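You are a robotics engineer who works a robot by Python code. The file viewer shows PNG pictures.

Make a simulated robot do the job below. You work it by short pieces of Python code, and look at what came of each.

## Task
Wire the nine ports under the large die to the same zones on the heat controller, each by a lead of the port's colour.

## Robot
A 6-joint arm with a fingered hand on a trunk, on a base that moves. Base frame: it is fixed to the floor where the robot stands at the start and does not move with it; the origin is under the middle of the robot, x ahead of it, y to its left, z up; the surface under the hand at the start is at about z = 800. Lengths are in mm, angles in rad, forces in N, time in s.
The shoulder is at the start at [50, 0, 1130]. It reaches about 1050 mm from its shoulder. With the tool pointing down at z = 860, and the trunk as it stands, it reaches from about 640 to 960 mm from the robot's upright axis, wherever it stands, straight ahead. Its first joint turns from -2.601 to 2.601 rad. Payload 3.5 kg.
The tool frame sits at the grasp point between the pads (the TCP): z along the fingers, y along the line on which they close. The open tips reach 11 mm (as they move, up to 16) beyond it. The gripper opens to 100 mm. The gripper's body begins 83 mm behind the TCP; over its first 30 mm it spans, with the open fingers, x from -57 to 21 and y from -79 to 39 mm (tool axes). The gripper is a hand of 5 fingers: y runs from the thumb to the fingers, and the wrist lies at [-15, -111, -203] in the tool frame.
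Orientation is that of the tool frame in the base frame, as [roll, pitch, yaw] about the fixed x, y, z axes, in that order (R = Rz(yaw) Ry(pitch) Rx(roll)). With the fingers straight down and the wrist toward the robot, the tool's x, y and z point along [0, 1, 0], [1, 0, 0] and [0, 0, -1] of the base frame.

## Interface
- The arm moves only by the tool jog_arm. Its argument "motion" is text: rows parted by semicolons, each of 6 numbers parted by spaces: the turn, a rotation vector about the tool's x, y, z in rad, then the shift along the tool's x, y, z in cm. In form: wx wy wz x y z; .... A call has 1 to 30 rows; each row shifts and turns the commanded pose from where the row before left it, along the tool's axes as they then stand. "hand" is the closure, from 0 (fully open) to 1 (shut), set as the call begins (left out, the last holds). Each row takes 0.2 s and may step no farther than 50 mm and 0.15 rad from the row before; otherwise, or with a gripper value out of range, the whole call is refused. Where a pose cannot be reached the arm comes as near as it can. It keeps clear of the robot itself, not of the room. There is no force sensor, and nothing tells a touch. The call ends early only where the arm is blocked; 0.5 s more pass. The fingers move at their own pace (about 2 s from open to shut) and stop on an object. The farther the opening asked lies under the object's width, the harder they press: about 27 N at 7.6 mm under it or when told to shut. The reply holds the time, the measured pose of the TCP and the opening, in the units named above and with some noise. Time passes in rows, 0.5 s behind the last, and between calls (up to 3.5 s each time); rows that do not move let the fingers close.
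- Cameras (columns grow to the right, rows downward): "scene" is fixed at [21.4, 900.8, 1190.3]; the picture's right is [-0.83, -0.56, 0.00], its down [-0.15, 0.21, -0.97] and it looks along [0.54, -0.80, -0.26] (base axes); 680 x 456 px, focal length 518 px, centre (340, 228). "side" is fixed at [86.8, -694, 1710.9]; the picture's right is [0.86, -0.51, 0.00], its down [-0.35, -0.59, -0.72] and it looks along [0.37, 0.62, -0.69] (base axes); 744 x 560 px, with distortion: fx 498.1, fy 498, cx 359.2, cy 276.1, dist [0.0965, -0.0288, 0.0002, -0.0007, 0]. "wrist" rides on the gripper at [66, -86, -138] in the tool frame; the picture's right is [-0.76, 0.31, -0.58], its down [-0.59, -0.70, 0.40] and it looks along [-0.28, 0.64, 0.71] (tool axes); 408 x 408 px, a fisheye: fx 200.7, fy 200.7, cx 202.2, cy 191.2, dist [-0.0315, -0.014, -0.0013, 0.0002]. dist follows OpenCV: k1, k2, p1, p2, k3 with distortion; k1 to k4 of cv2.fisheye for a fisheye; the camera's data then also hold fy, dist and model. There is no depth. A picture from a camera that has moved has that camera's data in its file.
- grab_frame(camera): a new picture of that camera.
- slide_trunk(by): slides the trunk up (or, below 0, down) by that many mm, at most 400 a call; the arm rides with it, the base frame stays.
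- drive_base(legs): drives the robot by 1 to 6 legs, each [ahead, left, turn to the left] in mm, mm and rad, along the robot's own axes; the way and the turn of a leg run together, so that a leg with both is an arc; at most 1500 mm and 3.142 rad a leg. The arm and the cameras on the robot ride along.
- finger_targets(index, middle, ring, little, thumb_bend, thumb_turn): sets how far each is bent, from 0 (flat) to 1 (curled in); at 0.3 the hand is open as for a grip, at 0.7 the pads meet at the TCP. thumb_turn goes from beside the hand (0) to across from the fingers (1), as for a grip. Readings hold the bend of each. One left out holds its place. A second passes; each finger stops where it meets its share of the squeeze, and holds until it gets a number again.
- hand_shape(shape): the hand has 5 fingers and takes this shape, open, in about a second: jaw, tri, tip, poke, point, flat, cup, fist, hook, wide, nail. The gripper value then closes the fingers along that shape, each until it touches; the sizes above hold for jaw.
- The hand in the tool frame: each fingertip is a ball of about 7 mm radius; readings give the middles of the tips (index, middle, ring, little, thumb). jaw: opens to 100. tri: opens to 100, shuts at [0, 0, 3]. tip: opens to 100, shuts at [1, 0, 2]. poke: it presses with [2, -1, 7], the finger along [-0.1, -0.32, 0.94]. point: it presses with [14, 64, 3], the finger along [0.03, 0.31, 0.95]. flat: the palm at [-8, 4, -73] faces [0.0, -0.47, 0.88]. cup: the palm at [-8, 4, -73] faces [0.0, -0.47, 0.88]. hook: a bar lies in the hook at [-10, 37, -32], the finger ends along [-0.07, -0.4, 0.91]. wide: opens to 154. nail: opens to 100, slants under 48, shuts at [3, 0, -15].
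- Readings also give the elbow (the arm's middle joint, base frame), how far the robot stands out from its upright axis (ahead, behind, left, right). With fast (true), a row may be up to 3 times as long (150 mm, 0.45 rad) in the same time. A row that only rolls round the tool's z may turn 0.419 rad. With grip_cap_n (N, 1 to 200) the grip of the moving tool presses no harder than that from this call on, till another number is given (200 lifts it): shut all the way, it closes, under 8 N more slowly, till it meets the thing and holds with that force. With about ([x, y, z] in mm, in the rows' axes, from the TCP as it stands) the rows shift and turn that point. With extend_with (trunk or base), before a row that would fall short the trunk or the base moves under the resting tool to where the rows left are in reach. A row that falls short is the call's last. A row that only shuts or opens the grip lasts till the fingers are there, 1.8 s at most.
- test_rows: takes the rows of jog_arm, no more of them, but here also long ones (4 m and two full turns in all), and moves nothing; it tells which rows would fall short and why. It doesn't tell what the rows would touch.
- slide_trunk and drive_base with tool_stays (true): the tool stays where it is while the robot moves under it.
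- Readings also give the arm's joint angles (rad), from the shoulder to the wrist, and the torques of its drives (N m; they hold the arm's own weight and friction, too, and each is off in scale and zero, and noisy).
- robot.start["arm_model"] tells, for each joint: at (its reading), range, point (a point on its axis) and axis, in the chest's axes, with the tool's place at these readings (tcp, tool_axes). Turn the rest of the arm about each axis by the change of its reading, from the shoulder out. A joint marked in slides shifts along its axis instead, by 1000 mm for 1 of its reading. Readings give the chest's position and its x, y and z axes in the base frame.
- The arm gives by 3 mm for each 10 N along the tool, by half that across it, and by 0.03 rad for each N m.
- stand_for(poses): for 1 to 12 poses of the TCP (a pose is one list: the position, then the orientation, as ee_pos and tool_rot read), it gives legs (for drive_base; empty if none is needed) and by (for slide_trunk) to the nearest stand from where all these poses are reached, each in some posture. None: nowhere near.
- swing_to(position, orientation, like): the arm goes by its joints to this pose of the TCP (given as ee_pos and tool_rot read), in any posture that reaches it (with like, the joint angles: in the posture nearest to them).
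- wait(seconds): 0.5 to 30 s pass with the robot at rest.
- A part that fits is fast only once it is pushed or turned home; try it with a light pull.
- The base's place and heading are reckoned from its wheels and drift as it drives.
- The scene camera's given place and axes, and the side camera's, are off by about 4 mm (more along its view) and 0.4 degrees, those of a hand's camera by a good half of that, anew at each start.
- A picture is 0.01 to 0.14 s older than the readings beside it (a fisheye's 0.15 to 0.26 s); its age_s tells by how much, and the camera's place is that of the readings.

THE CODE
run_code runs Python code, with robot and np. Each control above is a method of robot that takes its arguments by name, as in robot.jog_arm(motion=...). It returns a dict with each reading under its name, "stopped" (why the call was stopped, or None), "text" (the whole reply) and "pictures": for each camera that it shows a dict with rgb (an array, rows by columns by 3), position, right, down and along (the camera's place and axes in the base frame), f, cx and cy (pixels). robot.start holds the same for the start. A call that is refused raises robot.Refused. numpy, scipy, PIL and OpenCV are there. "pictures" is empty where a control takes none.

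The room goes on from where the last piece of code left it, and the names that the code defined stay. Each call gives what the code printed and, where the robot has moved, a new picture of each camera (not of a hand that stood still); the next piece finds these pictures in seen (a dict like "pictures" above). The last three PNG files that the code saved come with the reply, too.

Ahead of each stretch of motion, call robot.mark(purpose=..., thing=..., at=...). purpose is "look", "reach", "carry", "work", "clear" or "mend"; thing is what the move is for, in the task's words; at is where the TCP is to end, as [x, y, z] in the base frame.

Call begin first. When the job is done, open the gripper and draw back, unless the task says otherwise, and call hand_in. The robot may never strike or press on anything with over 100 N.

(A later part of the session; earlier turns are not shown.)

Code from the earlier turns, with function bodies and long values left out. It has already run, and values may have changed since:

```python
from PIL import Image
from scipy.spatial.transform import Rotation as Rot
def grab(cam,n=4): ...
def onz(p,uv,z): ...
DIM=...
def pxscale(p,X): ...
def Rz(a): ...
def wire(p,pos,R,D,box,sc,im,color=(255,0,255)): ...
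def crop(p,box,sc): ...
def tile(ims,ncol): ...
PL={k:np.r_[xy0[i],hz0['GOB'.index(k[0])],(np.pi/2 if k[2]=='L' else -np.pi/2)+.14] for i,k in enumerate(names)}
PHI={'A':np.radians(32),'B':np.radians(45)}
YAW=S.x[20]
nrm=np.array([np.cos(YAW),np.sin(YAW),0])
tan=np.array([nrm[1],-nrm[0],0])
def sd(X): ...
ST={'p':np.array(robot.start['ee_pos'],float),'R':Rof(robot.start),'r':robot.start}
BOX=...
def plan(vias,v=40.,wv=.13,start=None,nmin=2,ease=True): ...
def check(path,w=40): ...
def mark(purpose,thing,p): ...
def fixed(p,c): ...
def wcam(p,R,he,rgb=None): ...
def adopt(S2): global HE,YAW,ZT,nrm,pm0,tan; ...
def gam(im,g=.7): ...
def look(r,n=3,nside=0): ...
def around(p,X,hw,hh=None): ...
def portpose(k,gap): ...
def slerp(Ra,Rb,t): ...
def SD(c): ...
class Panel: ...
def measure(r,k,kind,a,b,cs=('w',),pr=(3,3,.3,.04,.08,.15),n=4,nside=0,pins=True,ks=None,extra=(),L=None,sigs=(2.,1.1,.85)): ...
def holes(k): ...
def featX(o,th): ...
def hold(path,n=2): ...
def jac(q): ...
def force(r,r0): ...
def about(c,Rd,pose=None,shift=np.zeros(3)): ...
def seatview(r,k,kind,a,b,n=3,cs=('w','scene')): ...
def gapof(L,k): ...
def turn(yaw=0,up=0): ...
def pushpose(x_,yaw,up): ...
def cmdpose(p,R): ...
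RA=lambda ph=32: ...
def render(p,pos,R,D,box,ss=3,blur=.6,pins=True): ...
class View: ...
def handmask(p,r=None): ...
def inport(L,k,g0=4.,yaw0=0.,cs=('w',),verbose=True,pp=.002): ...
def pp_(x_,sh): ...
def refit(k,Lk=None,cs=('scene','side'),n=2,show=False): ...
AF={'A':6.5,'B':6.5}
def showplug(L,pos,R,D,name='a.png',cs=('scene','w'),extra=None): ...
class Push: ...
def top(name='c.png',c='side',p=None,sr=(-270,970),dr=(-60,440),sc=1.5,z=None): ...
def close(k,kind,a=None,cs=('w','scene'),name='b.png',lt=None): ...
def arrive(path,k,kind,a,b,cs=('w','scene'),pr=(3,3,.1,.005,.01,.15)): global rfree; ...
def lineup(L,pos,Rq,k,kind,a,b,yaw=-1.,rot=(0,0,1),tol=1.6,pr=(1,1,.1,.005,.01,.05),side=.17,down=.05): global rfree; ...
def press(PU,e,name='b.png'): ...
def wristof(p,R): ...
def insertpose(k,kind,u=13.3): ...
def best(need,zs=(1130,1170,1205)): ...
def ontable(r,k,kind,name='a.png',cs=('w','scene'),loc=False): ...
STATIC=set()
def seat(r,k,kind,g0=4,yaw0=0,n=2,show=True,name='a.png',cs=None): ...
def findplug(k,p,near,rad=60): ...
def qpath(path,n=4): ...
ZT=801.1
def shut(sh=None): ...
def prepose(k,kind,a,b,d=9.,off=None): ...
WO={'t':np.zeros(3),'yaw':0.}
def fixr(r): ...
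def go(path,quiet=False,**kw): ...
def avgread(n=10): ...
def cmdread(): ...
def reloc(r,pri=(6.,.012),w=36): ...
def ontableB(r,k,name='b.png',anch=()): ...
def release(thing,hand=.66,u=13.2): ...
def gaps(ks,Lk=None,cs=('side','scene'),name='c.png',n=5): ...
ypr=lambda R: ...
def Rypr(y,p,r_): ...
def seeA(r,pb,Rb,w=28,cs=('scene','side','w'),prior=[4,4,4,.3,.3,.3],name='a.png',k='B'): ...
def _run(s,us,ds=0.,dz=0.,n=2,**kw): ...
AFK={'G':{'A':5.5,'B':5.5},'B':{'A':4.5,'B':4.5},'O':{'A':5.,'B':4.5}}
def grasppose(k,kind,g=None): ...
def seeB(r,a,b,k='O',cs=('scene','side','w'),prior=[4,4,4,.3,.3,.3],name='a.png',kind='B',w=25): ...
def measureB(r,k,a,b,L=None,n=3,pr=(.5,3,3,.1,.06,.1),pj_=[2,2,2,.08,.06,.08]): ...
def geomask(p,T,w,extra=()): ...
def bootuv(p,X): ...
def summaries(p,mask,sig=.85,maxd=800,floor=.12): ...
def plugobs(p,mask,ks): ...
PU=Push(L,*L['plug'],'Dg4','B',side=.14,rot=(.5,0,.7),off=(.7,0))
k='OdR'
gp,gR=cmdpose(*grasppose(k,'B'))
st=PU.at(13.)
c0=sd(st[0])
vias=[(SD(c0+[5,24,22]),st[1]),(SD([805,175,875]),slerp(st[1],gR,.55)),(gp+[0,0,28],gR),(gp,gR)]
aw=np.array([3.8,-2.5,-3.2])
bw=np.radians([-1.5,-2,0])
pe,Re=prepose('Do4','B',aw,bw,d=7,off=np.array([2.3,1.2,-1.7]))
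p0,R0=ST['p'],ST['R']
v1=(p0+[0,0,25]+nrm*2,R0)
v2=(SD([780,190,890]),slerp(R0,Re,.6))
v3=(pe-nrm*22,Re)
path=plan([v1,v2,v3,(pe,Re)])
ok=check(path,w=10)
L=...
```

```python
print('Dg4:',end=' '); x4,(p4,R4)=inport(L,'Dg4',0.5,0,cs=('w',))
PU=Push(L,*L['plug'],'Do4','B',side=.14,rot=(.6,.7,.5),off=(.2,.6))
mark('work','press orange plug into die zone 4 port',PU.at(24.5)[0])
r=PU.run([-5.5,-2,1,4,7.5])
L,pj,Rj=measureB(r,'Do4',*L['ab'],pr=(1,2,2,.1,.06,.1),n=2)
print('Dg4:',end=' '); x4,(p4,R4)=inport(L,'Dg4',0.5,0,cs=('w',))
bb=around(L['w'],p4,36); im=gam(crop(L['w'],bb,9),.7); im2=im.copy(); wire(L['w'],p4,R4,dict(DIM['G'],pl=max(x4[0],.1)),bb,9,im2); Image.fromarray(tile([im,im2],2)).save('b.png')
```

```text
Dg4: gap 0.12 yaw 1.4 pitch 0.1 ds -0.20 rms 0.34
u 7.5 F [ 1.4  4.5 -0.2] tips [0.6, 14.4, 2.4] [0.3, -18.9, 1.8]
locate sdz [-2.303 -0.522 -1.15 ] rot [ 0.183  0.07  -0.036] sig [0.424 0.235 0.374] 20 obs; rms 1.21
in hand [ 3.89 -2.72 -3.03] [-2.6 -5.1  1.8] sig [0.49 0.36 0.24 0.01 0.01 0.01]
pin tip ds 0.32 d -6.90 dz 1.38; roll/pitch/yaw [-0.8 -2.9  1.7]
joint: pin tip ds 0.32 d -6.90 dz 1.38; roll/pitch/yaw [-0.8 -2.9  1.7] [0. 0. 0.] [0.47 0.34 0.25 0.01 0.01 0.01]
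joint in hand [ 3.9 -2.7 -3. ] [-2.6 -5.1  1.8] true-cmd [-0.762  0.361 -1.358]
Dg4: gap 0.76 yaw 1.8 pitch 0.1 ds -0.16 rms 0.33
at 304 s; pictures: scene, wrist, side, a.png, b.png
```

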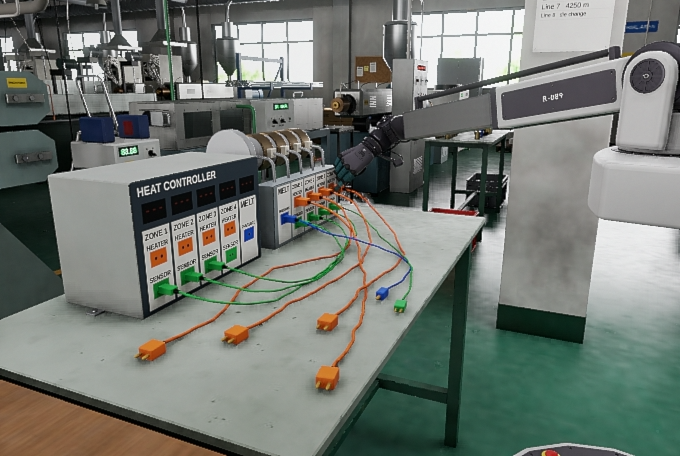

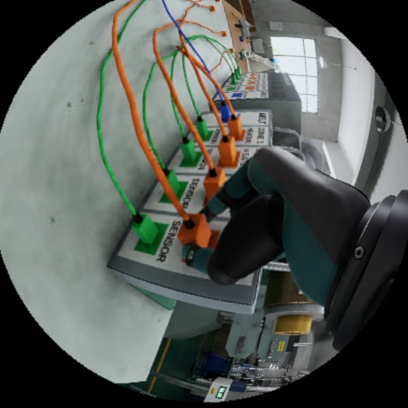

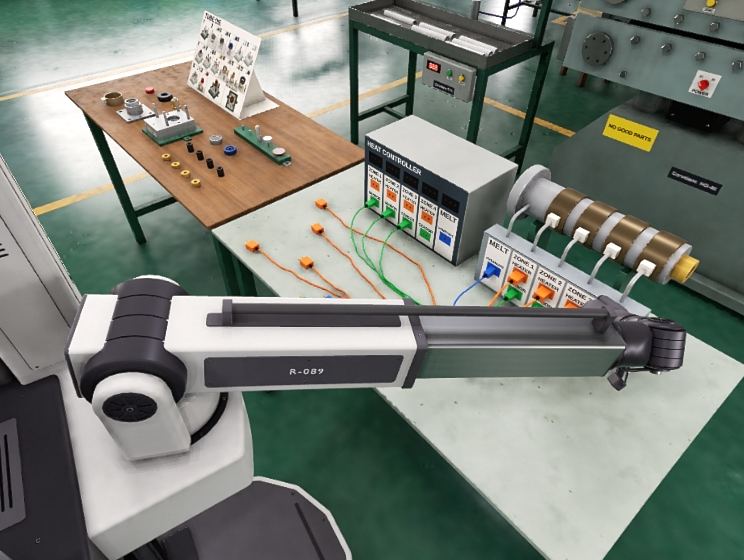

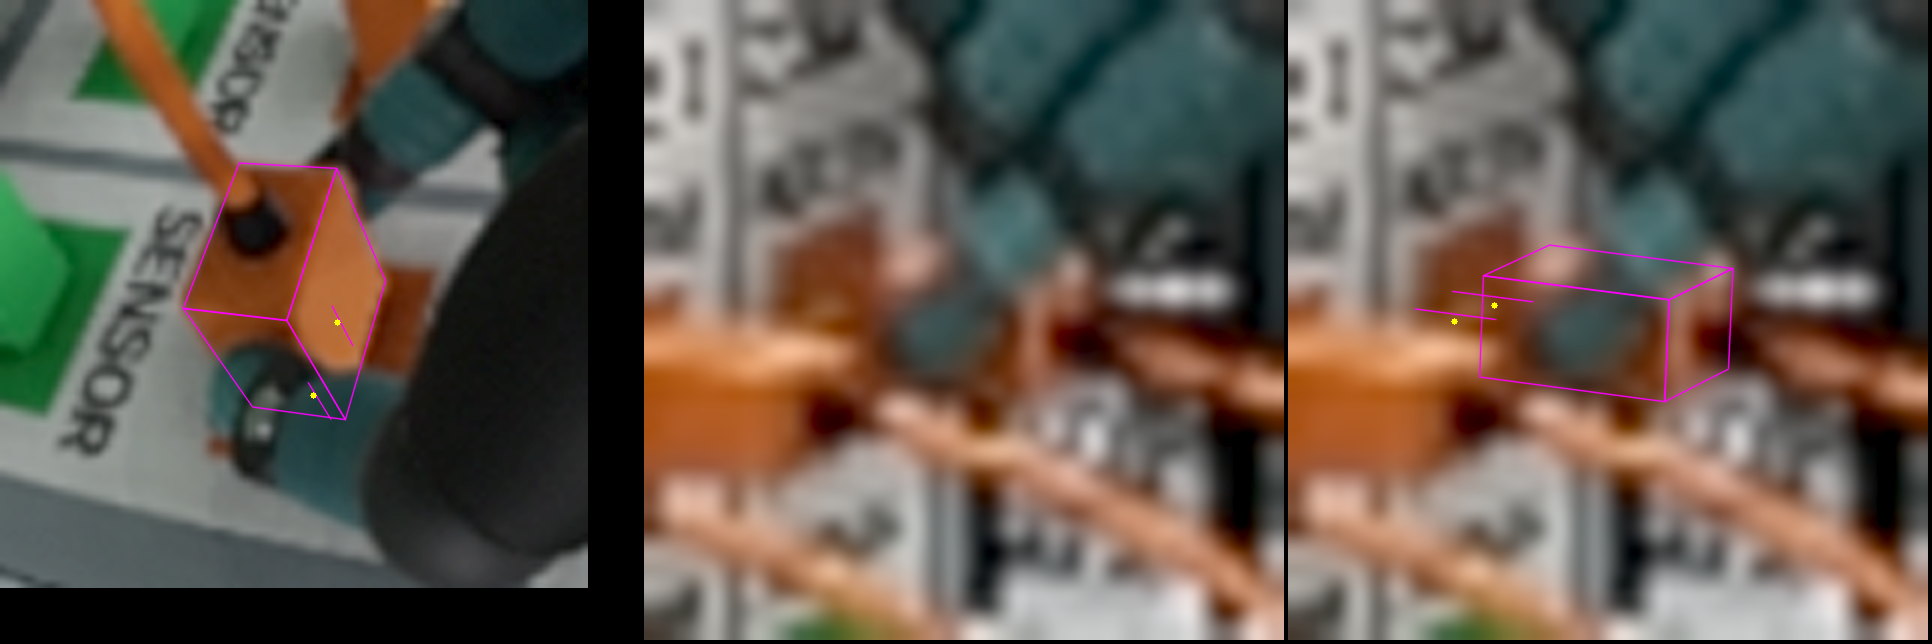

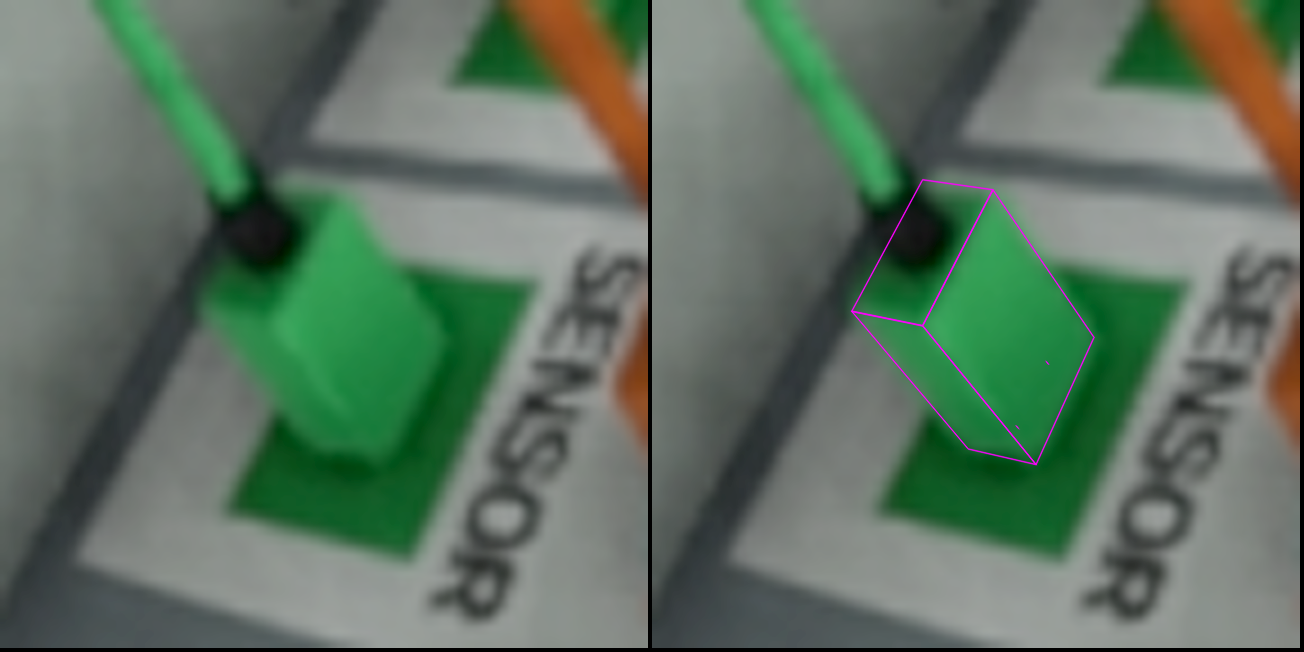

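```python
PU.adj=PU.adj+tan*(-.5)+np.array([0,0,.8])
r=PU.run([10.5,14])
L,pj,Rj=measureB(r,'Do4',*L['ab'],pr=(1,2,2,.1,.06,.1),n=2)
```

```text
u 14 F [ 2.4 11.8 -0.8] tips [0.6, 14.4, 2.4] [1.2, -20.1, 2.2]
locate sdz [-0.379 -0.661 -2.14 ] rot [0.172 0.108 0.073] sig [0.424 0.241 0.385] 18 obs; rms 1.18
in hand [ 2.55 -2.47 -3.42] [-3.4 -4.9  1.6] sig [0.5  0.37 0.27 0.01 0.01 0.01]
pin tip ds 0.16 d -8.95 dz 1.89; roll/pitch/yaw [-1.6 -2.5  1.8]
joint: pin tip ds -0.29 d -8.67 dz 1.72; roll/pitch/yaw [-1.6 -1.9  3.1] [-0.3 -0.2  0.2] [0.45 0.34 0.23 0.01 0.01 0.01]
joint in hand [ 2.3 -2.6 -3.3] [-3.3 -4.3  2.9] true-cmd [-3.857  0.051 -0.823]
at 305 s; pictures: scene, wrist, side, a.png
```

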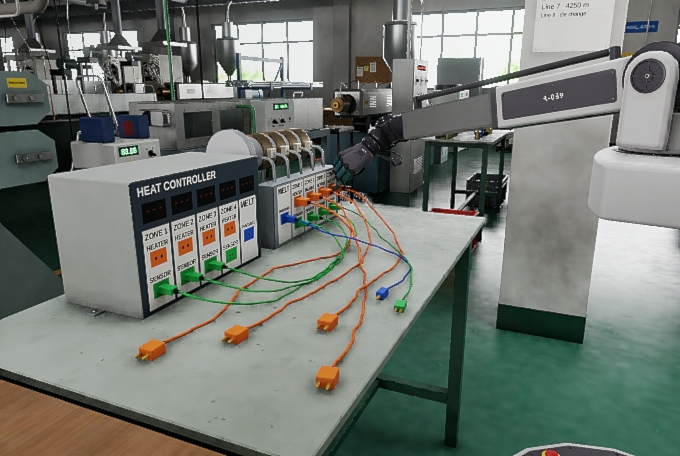

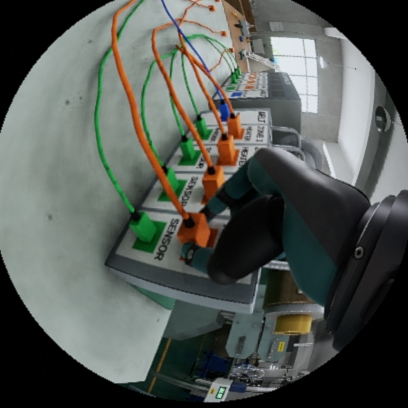

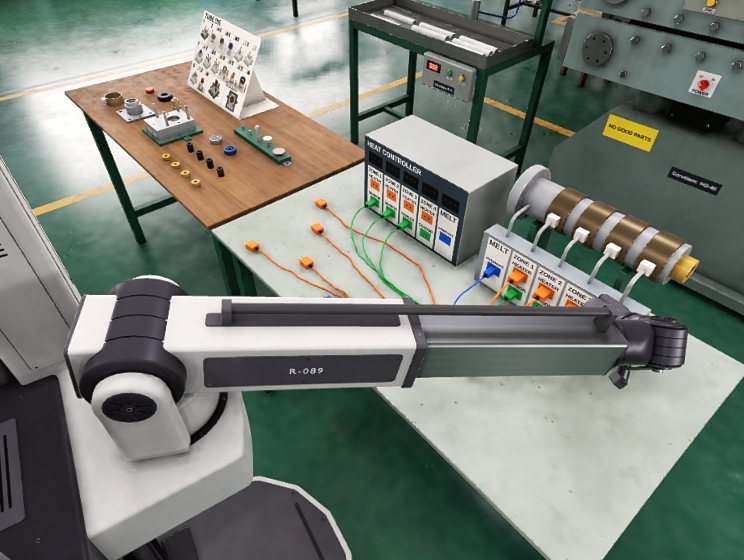

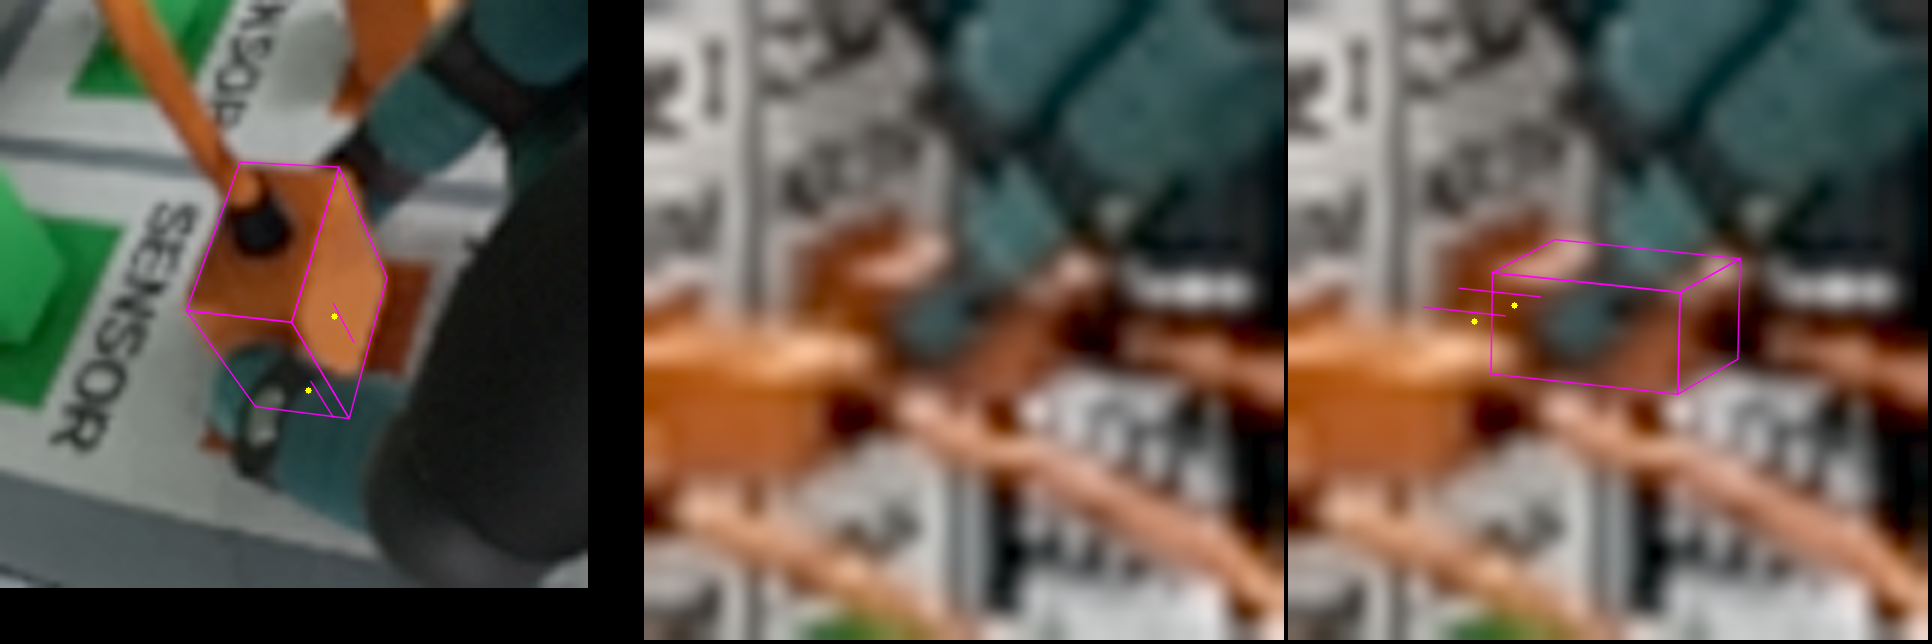

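```python
PU.adj=PU.adj+tan*(-.4)
r=PU.run([17,20,22.3,24.5])
L,x=seat(r,'Do4','B',1,0,cs=('w',))
```

```text
u 24.5 F [ 4.4 24.8 -1.2] tips [1.4, 15.4, 2.5] [3.2, -19.1, 2.6]
locate sdz [ 0.219 -0.127 -0.528] rot [ 0.053  0.037 -0.212] sig [0.379 0.289 0.337] 16 obs; rms 1.13
gap -0.36 yaw 3.5 pitch 0.4 ds -1.66 rms 0.74
in hand [ 1.3 -0.6 -5.2] [-1.7 -1.8  3.3] true-cmd [-8.5 -0.2  0.8] tool sdz [-0.8 15.5  5.4]
at 306 s; pictures: scene, wrist, side, a.png
```

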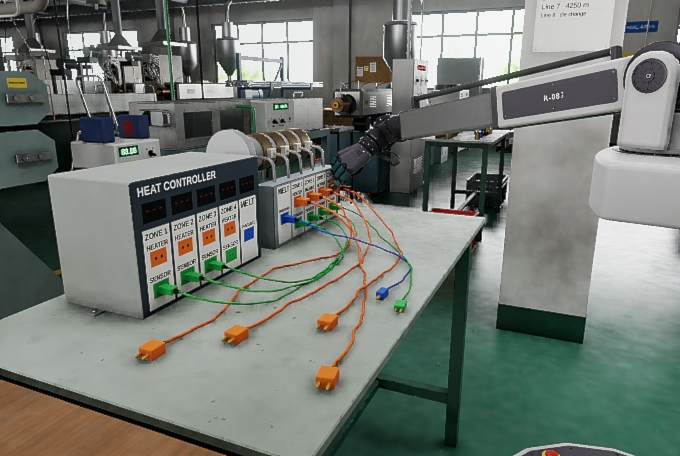

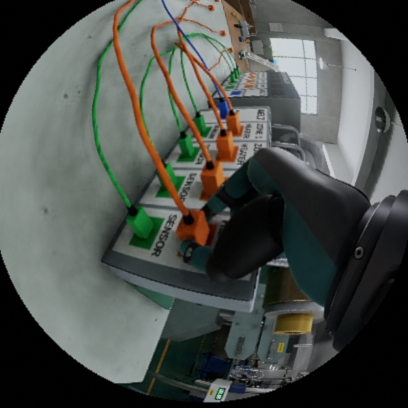

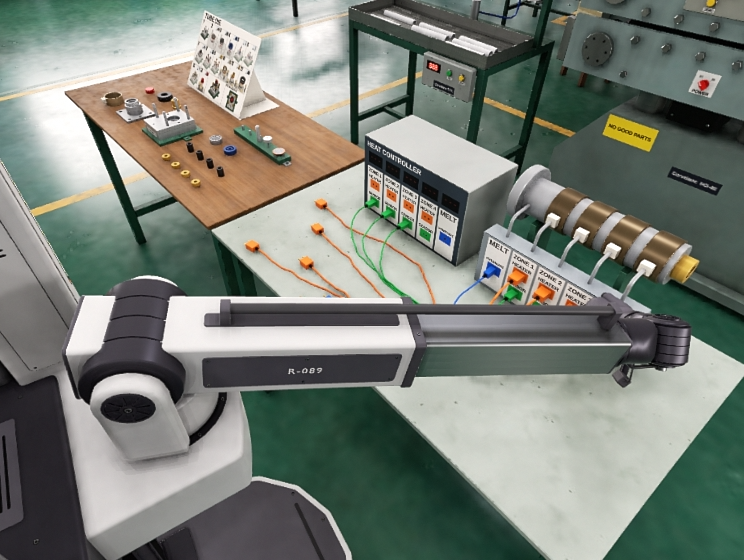

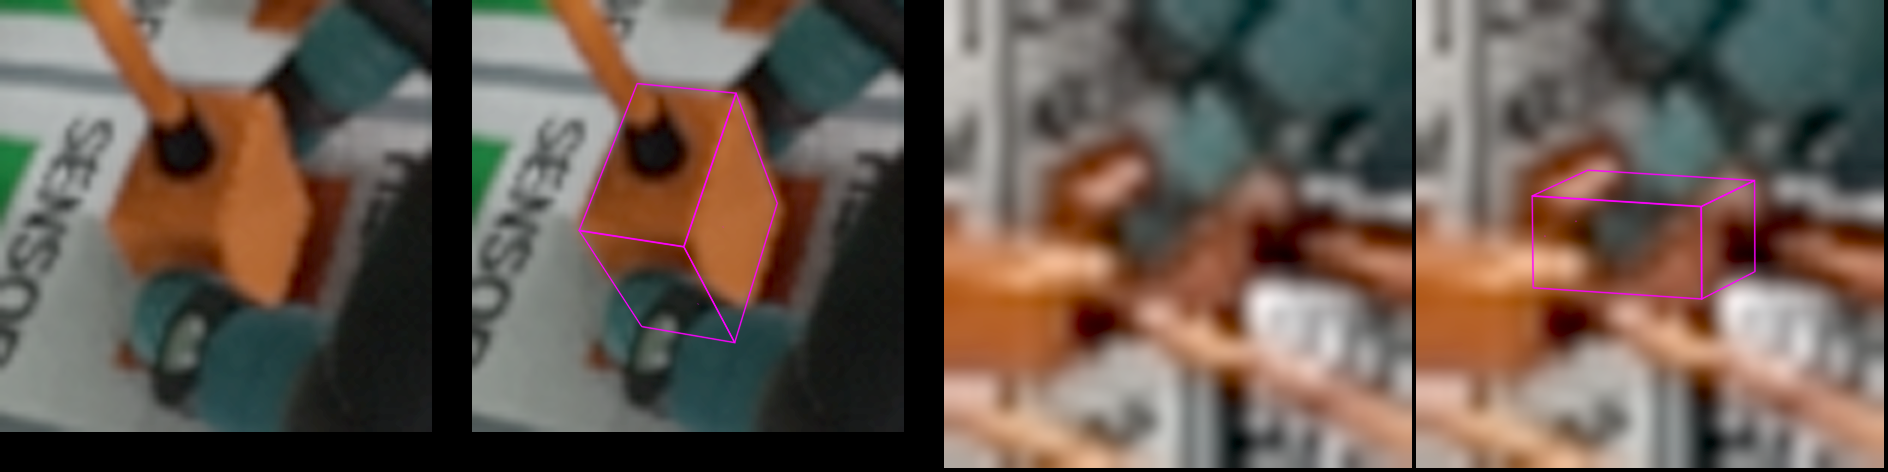

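```python
L,pj,Rj=measureB(r,'Do4',np.array([1.,-2,-4]),np.radians([-2,-2,0]),pr=(3,3,3,.1,.1,.1),n=4)
x,(pp_,RR_)=inport(L,'Do4',1,-2,cs=('w',))
for j in ['Do3','Do2','Dg4','Dg3']:
    print(j,end=' '); inport(L,j,.5,0,cs=('w',))
```

```text
locate sdz [ 0.203 -0.124 -0.523] rot [ 0.051  0.042 -0.217] sig [0.377 0.289 0.334] 16 obs; rms 1.1
in hand [ 0.4  -1.22 -4.29] [-3.3 -4.3  3.6] sig [0.45 0.33 0.21 0.01 0.01 0.01]
pin tip ds -1.57 d -12.62 dz 2.04; roll/pitch/yaw [-1.6 -2.1  3.8]
joint: pin tip ds 0.02 d -10.26 dz 2.86; roll/pitch/yaw [-2.  -1.5  3.9] [-2.4 -1.5  1.1] [0.38 0.27 0.19 0.01 0.01 0.01]
joint in hand [-2.  -2.9 -3.2] [-3.8 -3.7  3.8] true-cmd [-8.508 -0.211  0.819]
gap -0.45 yaw 3.2 pitch 0.4 ds -1.62 rms 0.75
Do3 gap 0.61 yaw 2.5 pitch 0.7 ds -0.57 rms 0.81
Do2 gap 0.03 yaw 0.7 pitch 0.0 ds 0.01 rms 0.7
Dg4 gap 0.61 yaw 1.1 pitch 0.2 ds -0.16 rms 0.32
Dg3 gap -0.16 yaw 10.6 pitch 0.1 ds -2.00 rms 1.85
at 306 s; pictures: a.png
```

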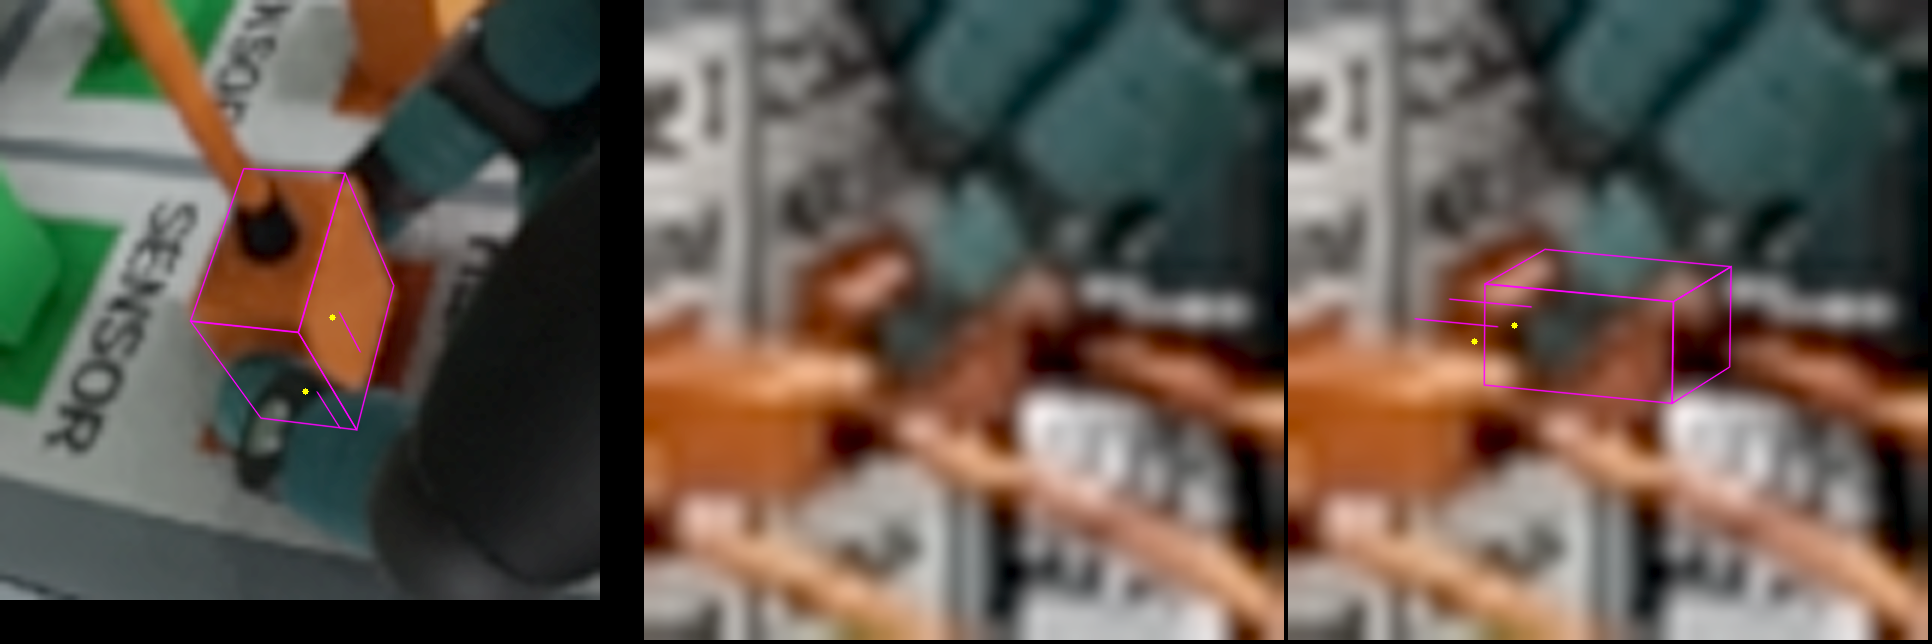

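```python
Lw=look(r,8,0); Lw['w']=wcam(*L['T'],HE,Lw['w']['rgb']); D=DIM['O']
pos0=portpose('Do4',0)[0]
bb=around(Lw['w'],pos0,27); sc=12
im=gam(crop(Lw['w'],bb,sc),.7); ims=[im]
for g in (0,3):
    i2=im.copy(); wire(Lw['w'],*portpose('Do4',g),dict(D,pl=max(g,.1)),bb,sc,i2); ims.append(i2)
Image.fromarray(tile(ims,3)).save('a.png')
Ls=fixed(grab('scene',10),'scene')
bb=around(Ls,pos0,18); sc=18
im=gam(crop(Ls,bb,sc),.8); ims=[im]
for g in (0,3):
    i2=im.copy(); wire(Ls,*portpose('Do4',g),dict(D,pl=max(g,.1)),bb,sc,i2); ims.append(i2)
Image.fromarray(tile(ims,3)).save('b.png'); print(D, sd(Lw['w']['position'] if 'position' in Lw['w'] else [0,0,0])-sd(pos0))
```

```text
{'L': 29.6, 'W': 25.1, 'H': 15.3, 'sp': 14.1, 'pr': 2.0, 'pl': 13.2} [ 86.92  139.486  65.849]
at 306 s; pictures: a.png, b.png
```

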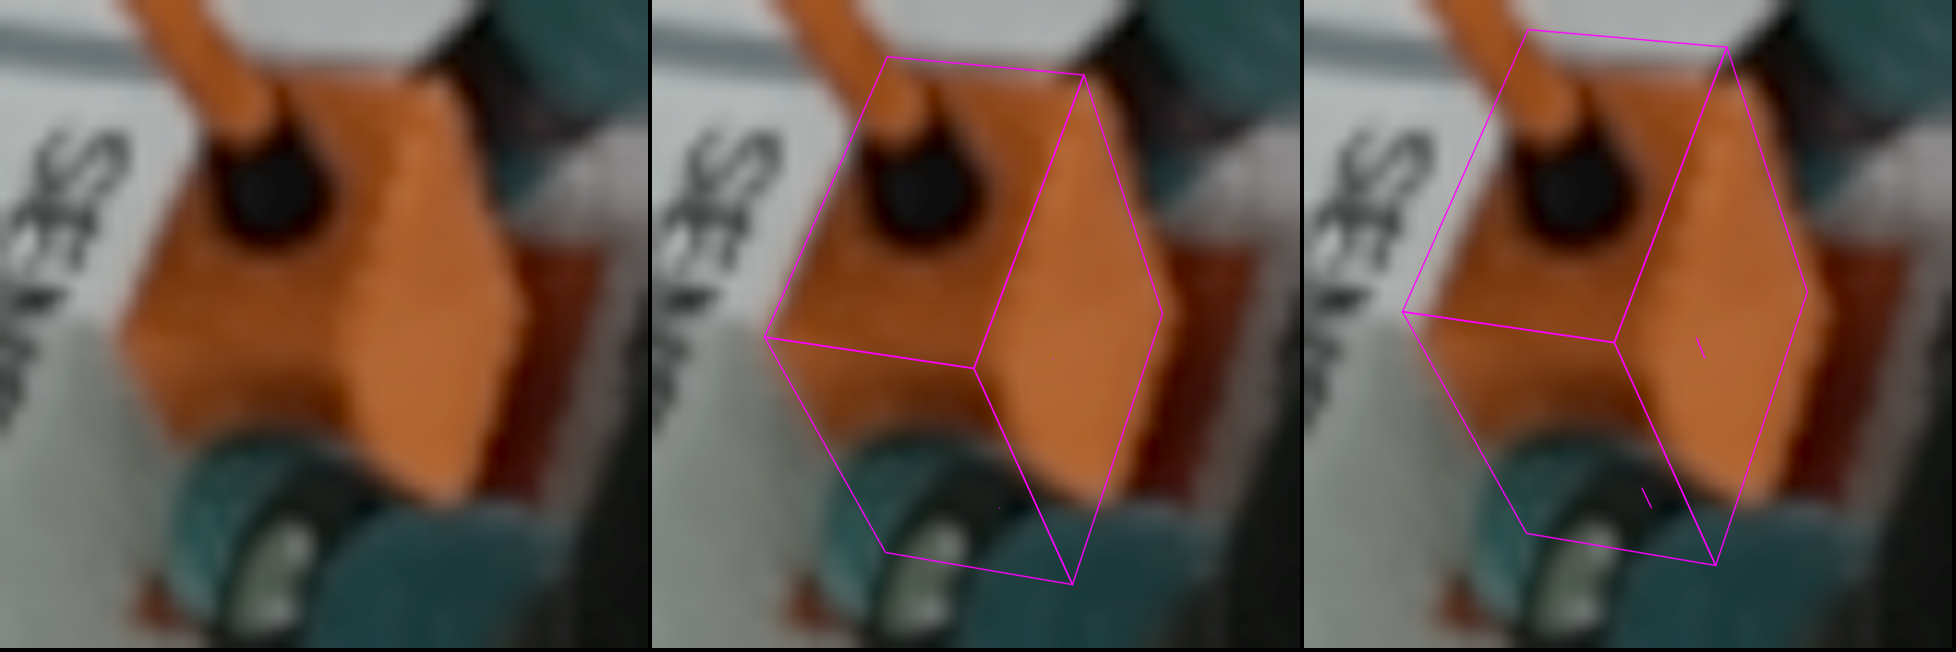

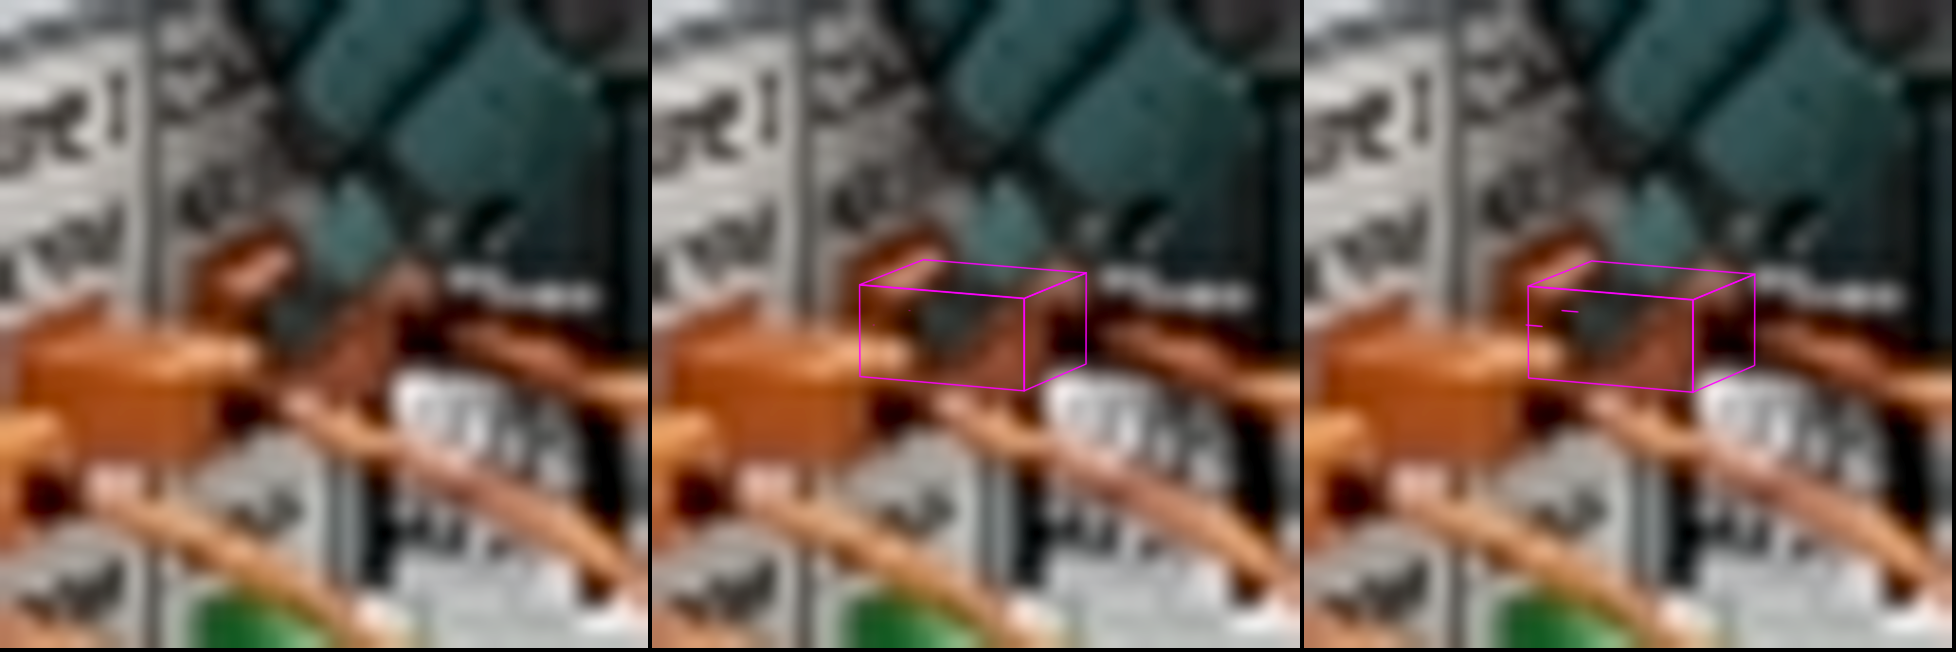

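```python
PU.adj=PU.adj+np.array([0,0,-.6])
mark('work','light pull on orange plug in die zone 4',PU.at(10.5)[0])
r=PU.run([21,17,14,10.5])
L,x=seat(r,'Do4','B',.5,0,cs=('w',))
```

```text
u 10.5 F [ 1.8 -2.9 -1.9] tips [1.1, 14.6, 2.7] [-0.4, -18.4, 1.9]
locate sdz [-1.338 -0.999 -1.721] rot [-0.003 -0.035 -0.003] sig [0.393 0.262 0.365] 18 obs; rms 1.1
gap 0.23 yaw 1.8 pitch 0.2 ds -0.11 rms 0.76
in hand [ 2.9 -1.6 -3.4] [-1.9 -1.5  1.7] true-cmd [ 3.4 -0.  -1.1] tool sdz [-0.9 17.8  3.6]
at 307 s; pictures: scene, wrist, side, a.png
```

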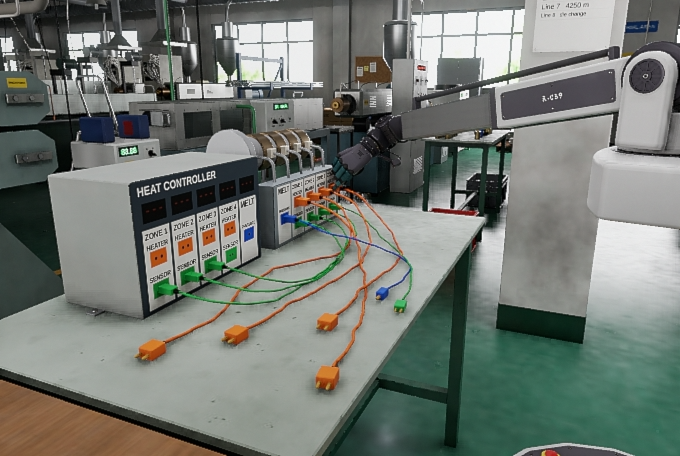

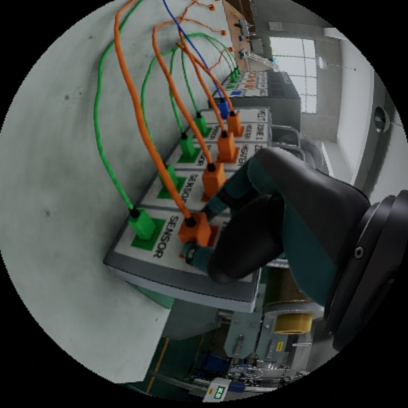

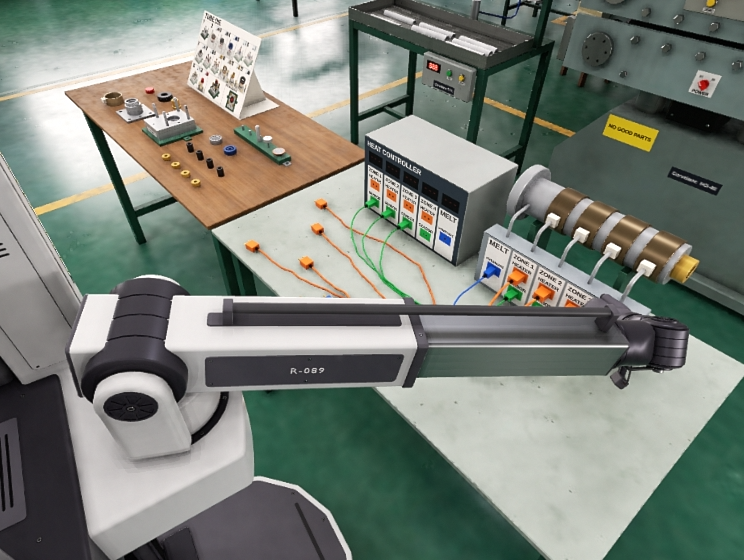

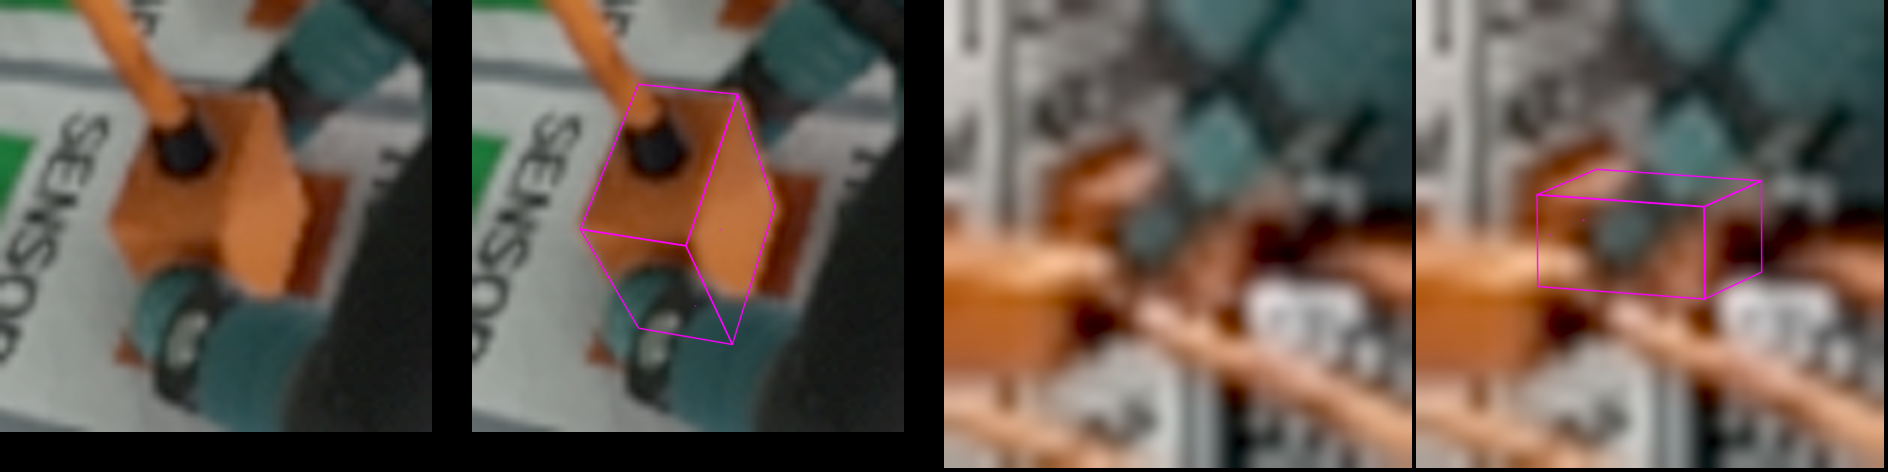

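```python
print({k:(sd(v[:3]).round(1),np.degrees(v[3]-YAW).round(1)) for k,v in PL.items() if k.endswith('L')})
print(STATIC,PHI,AF,AFK,WO,BOX)
```

```text
{'GaL': (array([-171.8,   51. ,  806.1]), np.float64(90.1)), 'OaL': (array([-133.7,  101.1,  808.8]), np.float64(90.8)), 'GbL': (array([-183.2,  154.5,  806.1]), np.float64(89.6)), 'ObL': (array([ -7.4, 189.5, 808.8]), np.float64(89.3)), 'GcL': (array([-200.6,  224.2,  806.1]), np.float64(89.3)), 'OcL': (array([-140.8,  379.2,  808.8]), np.float64(99.4)), 'OdL': (array([ 59.1, 299.9, 808.8]), np.float64(92.0)), 'BaL': (array([212.1, 340.7, 807.4]), np.float64(88.9)), 'GdL': (array([173.1, 389.7, 806.1]), np.float64(88.2))}
set() {'A': np.float64(0.5934119456780721), 'B': np.float64(0.7330382858376184)} {'A': 6.5, 'B': 7.0} {'G': {'A': 5.5, 'B': 5.5}, 'B': {'A': 4.5, 'B': 4.5}, 'O': {'A': 5.0, 'B': 4.5}} {'t': array([ 0.9, -0.6,  0. ]), 'yaw': 0.0} {'ctl': ([-47, -200, 790], [331, 0, 1041]), 'diebox': ([392, -42, 790], [770, 0, 962]), 'die': ([380, -190, 790], [830, -55, 1090]), 'cond': ([430, -60, 960], [730, -15, 1030]), 'table': ([-250, -220, 700], [952, 422, 801.1])}
at 307 s; pictures: none, as the robot has not moved
```

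```python
Lk={c:fixed(grab(c,4),c) for c in ('scene','side')}
seeds={'OaL':(151,350),'ObL':(235,334),'OcL':(327,378),'OdL':(327,322),'BaL':(382,293),'GdL':(401,305)}
for k,px in seeds.items():
    D=DIM[k[0]]; c=onz(Lk['scene'],np.array(px,float),ZT+D['H']/2); print(k,sd(c).round(0))
    old=PL[k].copy(); findplug(k,Lk['scene'],px)
    refit(k,Lk,cs=('scene','side') if k[0]=='O' else ('scene',))
ims=[]
for k in seeds:
    for c in ('scene','side'):
        pos=PL[k][:3]; hw=int(pxscale(Lk[c],pos)*36)+3; sc=int(320/2/hw); bb=around(Lk[c],pos,hw); im=gam(crop(Lk[c],bb,sc),.9); wire(Lk[c],pos,Rz(PL[k][3]),DIM[k[0]],bb,sc,im); ims.append(im)
Image.fromarray(tile(ims,6)).save('a.png')
top('c.png',p=Lk['scene'])
```

```text
OaL [-137.  101.  809.]
OaL moved [-0.3  0. ] 0.5 now [-135.   101.8  808.8] 90.3
ObL [-42. 185. 809.]
ObL moved [-0.2  0.3] -4.8 now [-42.1 187.5 808.8] 85.0
OcL [-100.  373.  809.]
OcL moved [-0.3  0.2] -9.9 now [-97.4 373.3 808.8] 99.9
OdL [ 57. 299. 809.]
OdL moved [-0.4 -0.2] 1.5 now [ 58.2 300.1 808.8] 91.4
BaL [217. 340. 807.]
BaL moved [-2.1  6.9] 0.6 now [214.8 341.3 807.4] -89.5
GdL [181. 389. 806.]
GdL moved [-3.9  8.8] -10.8 now [175.3 389.4 806.1] -80.9
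at 307 s; pictures: a.png, c.png
```

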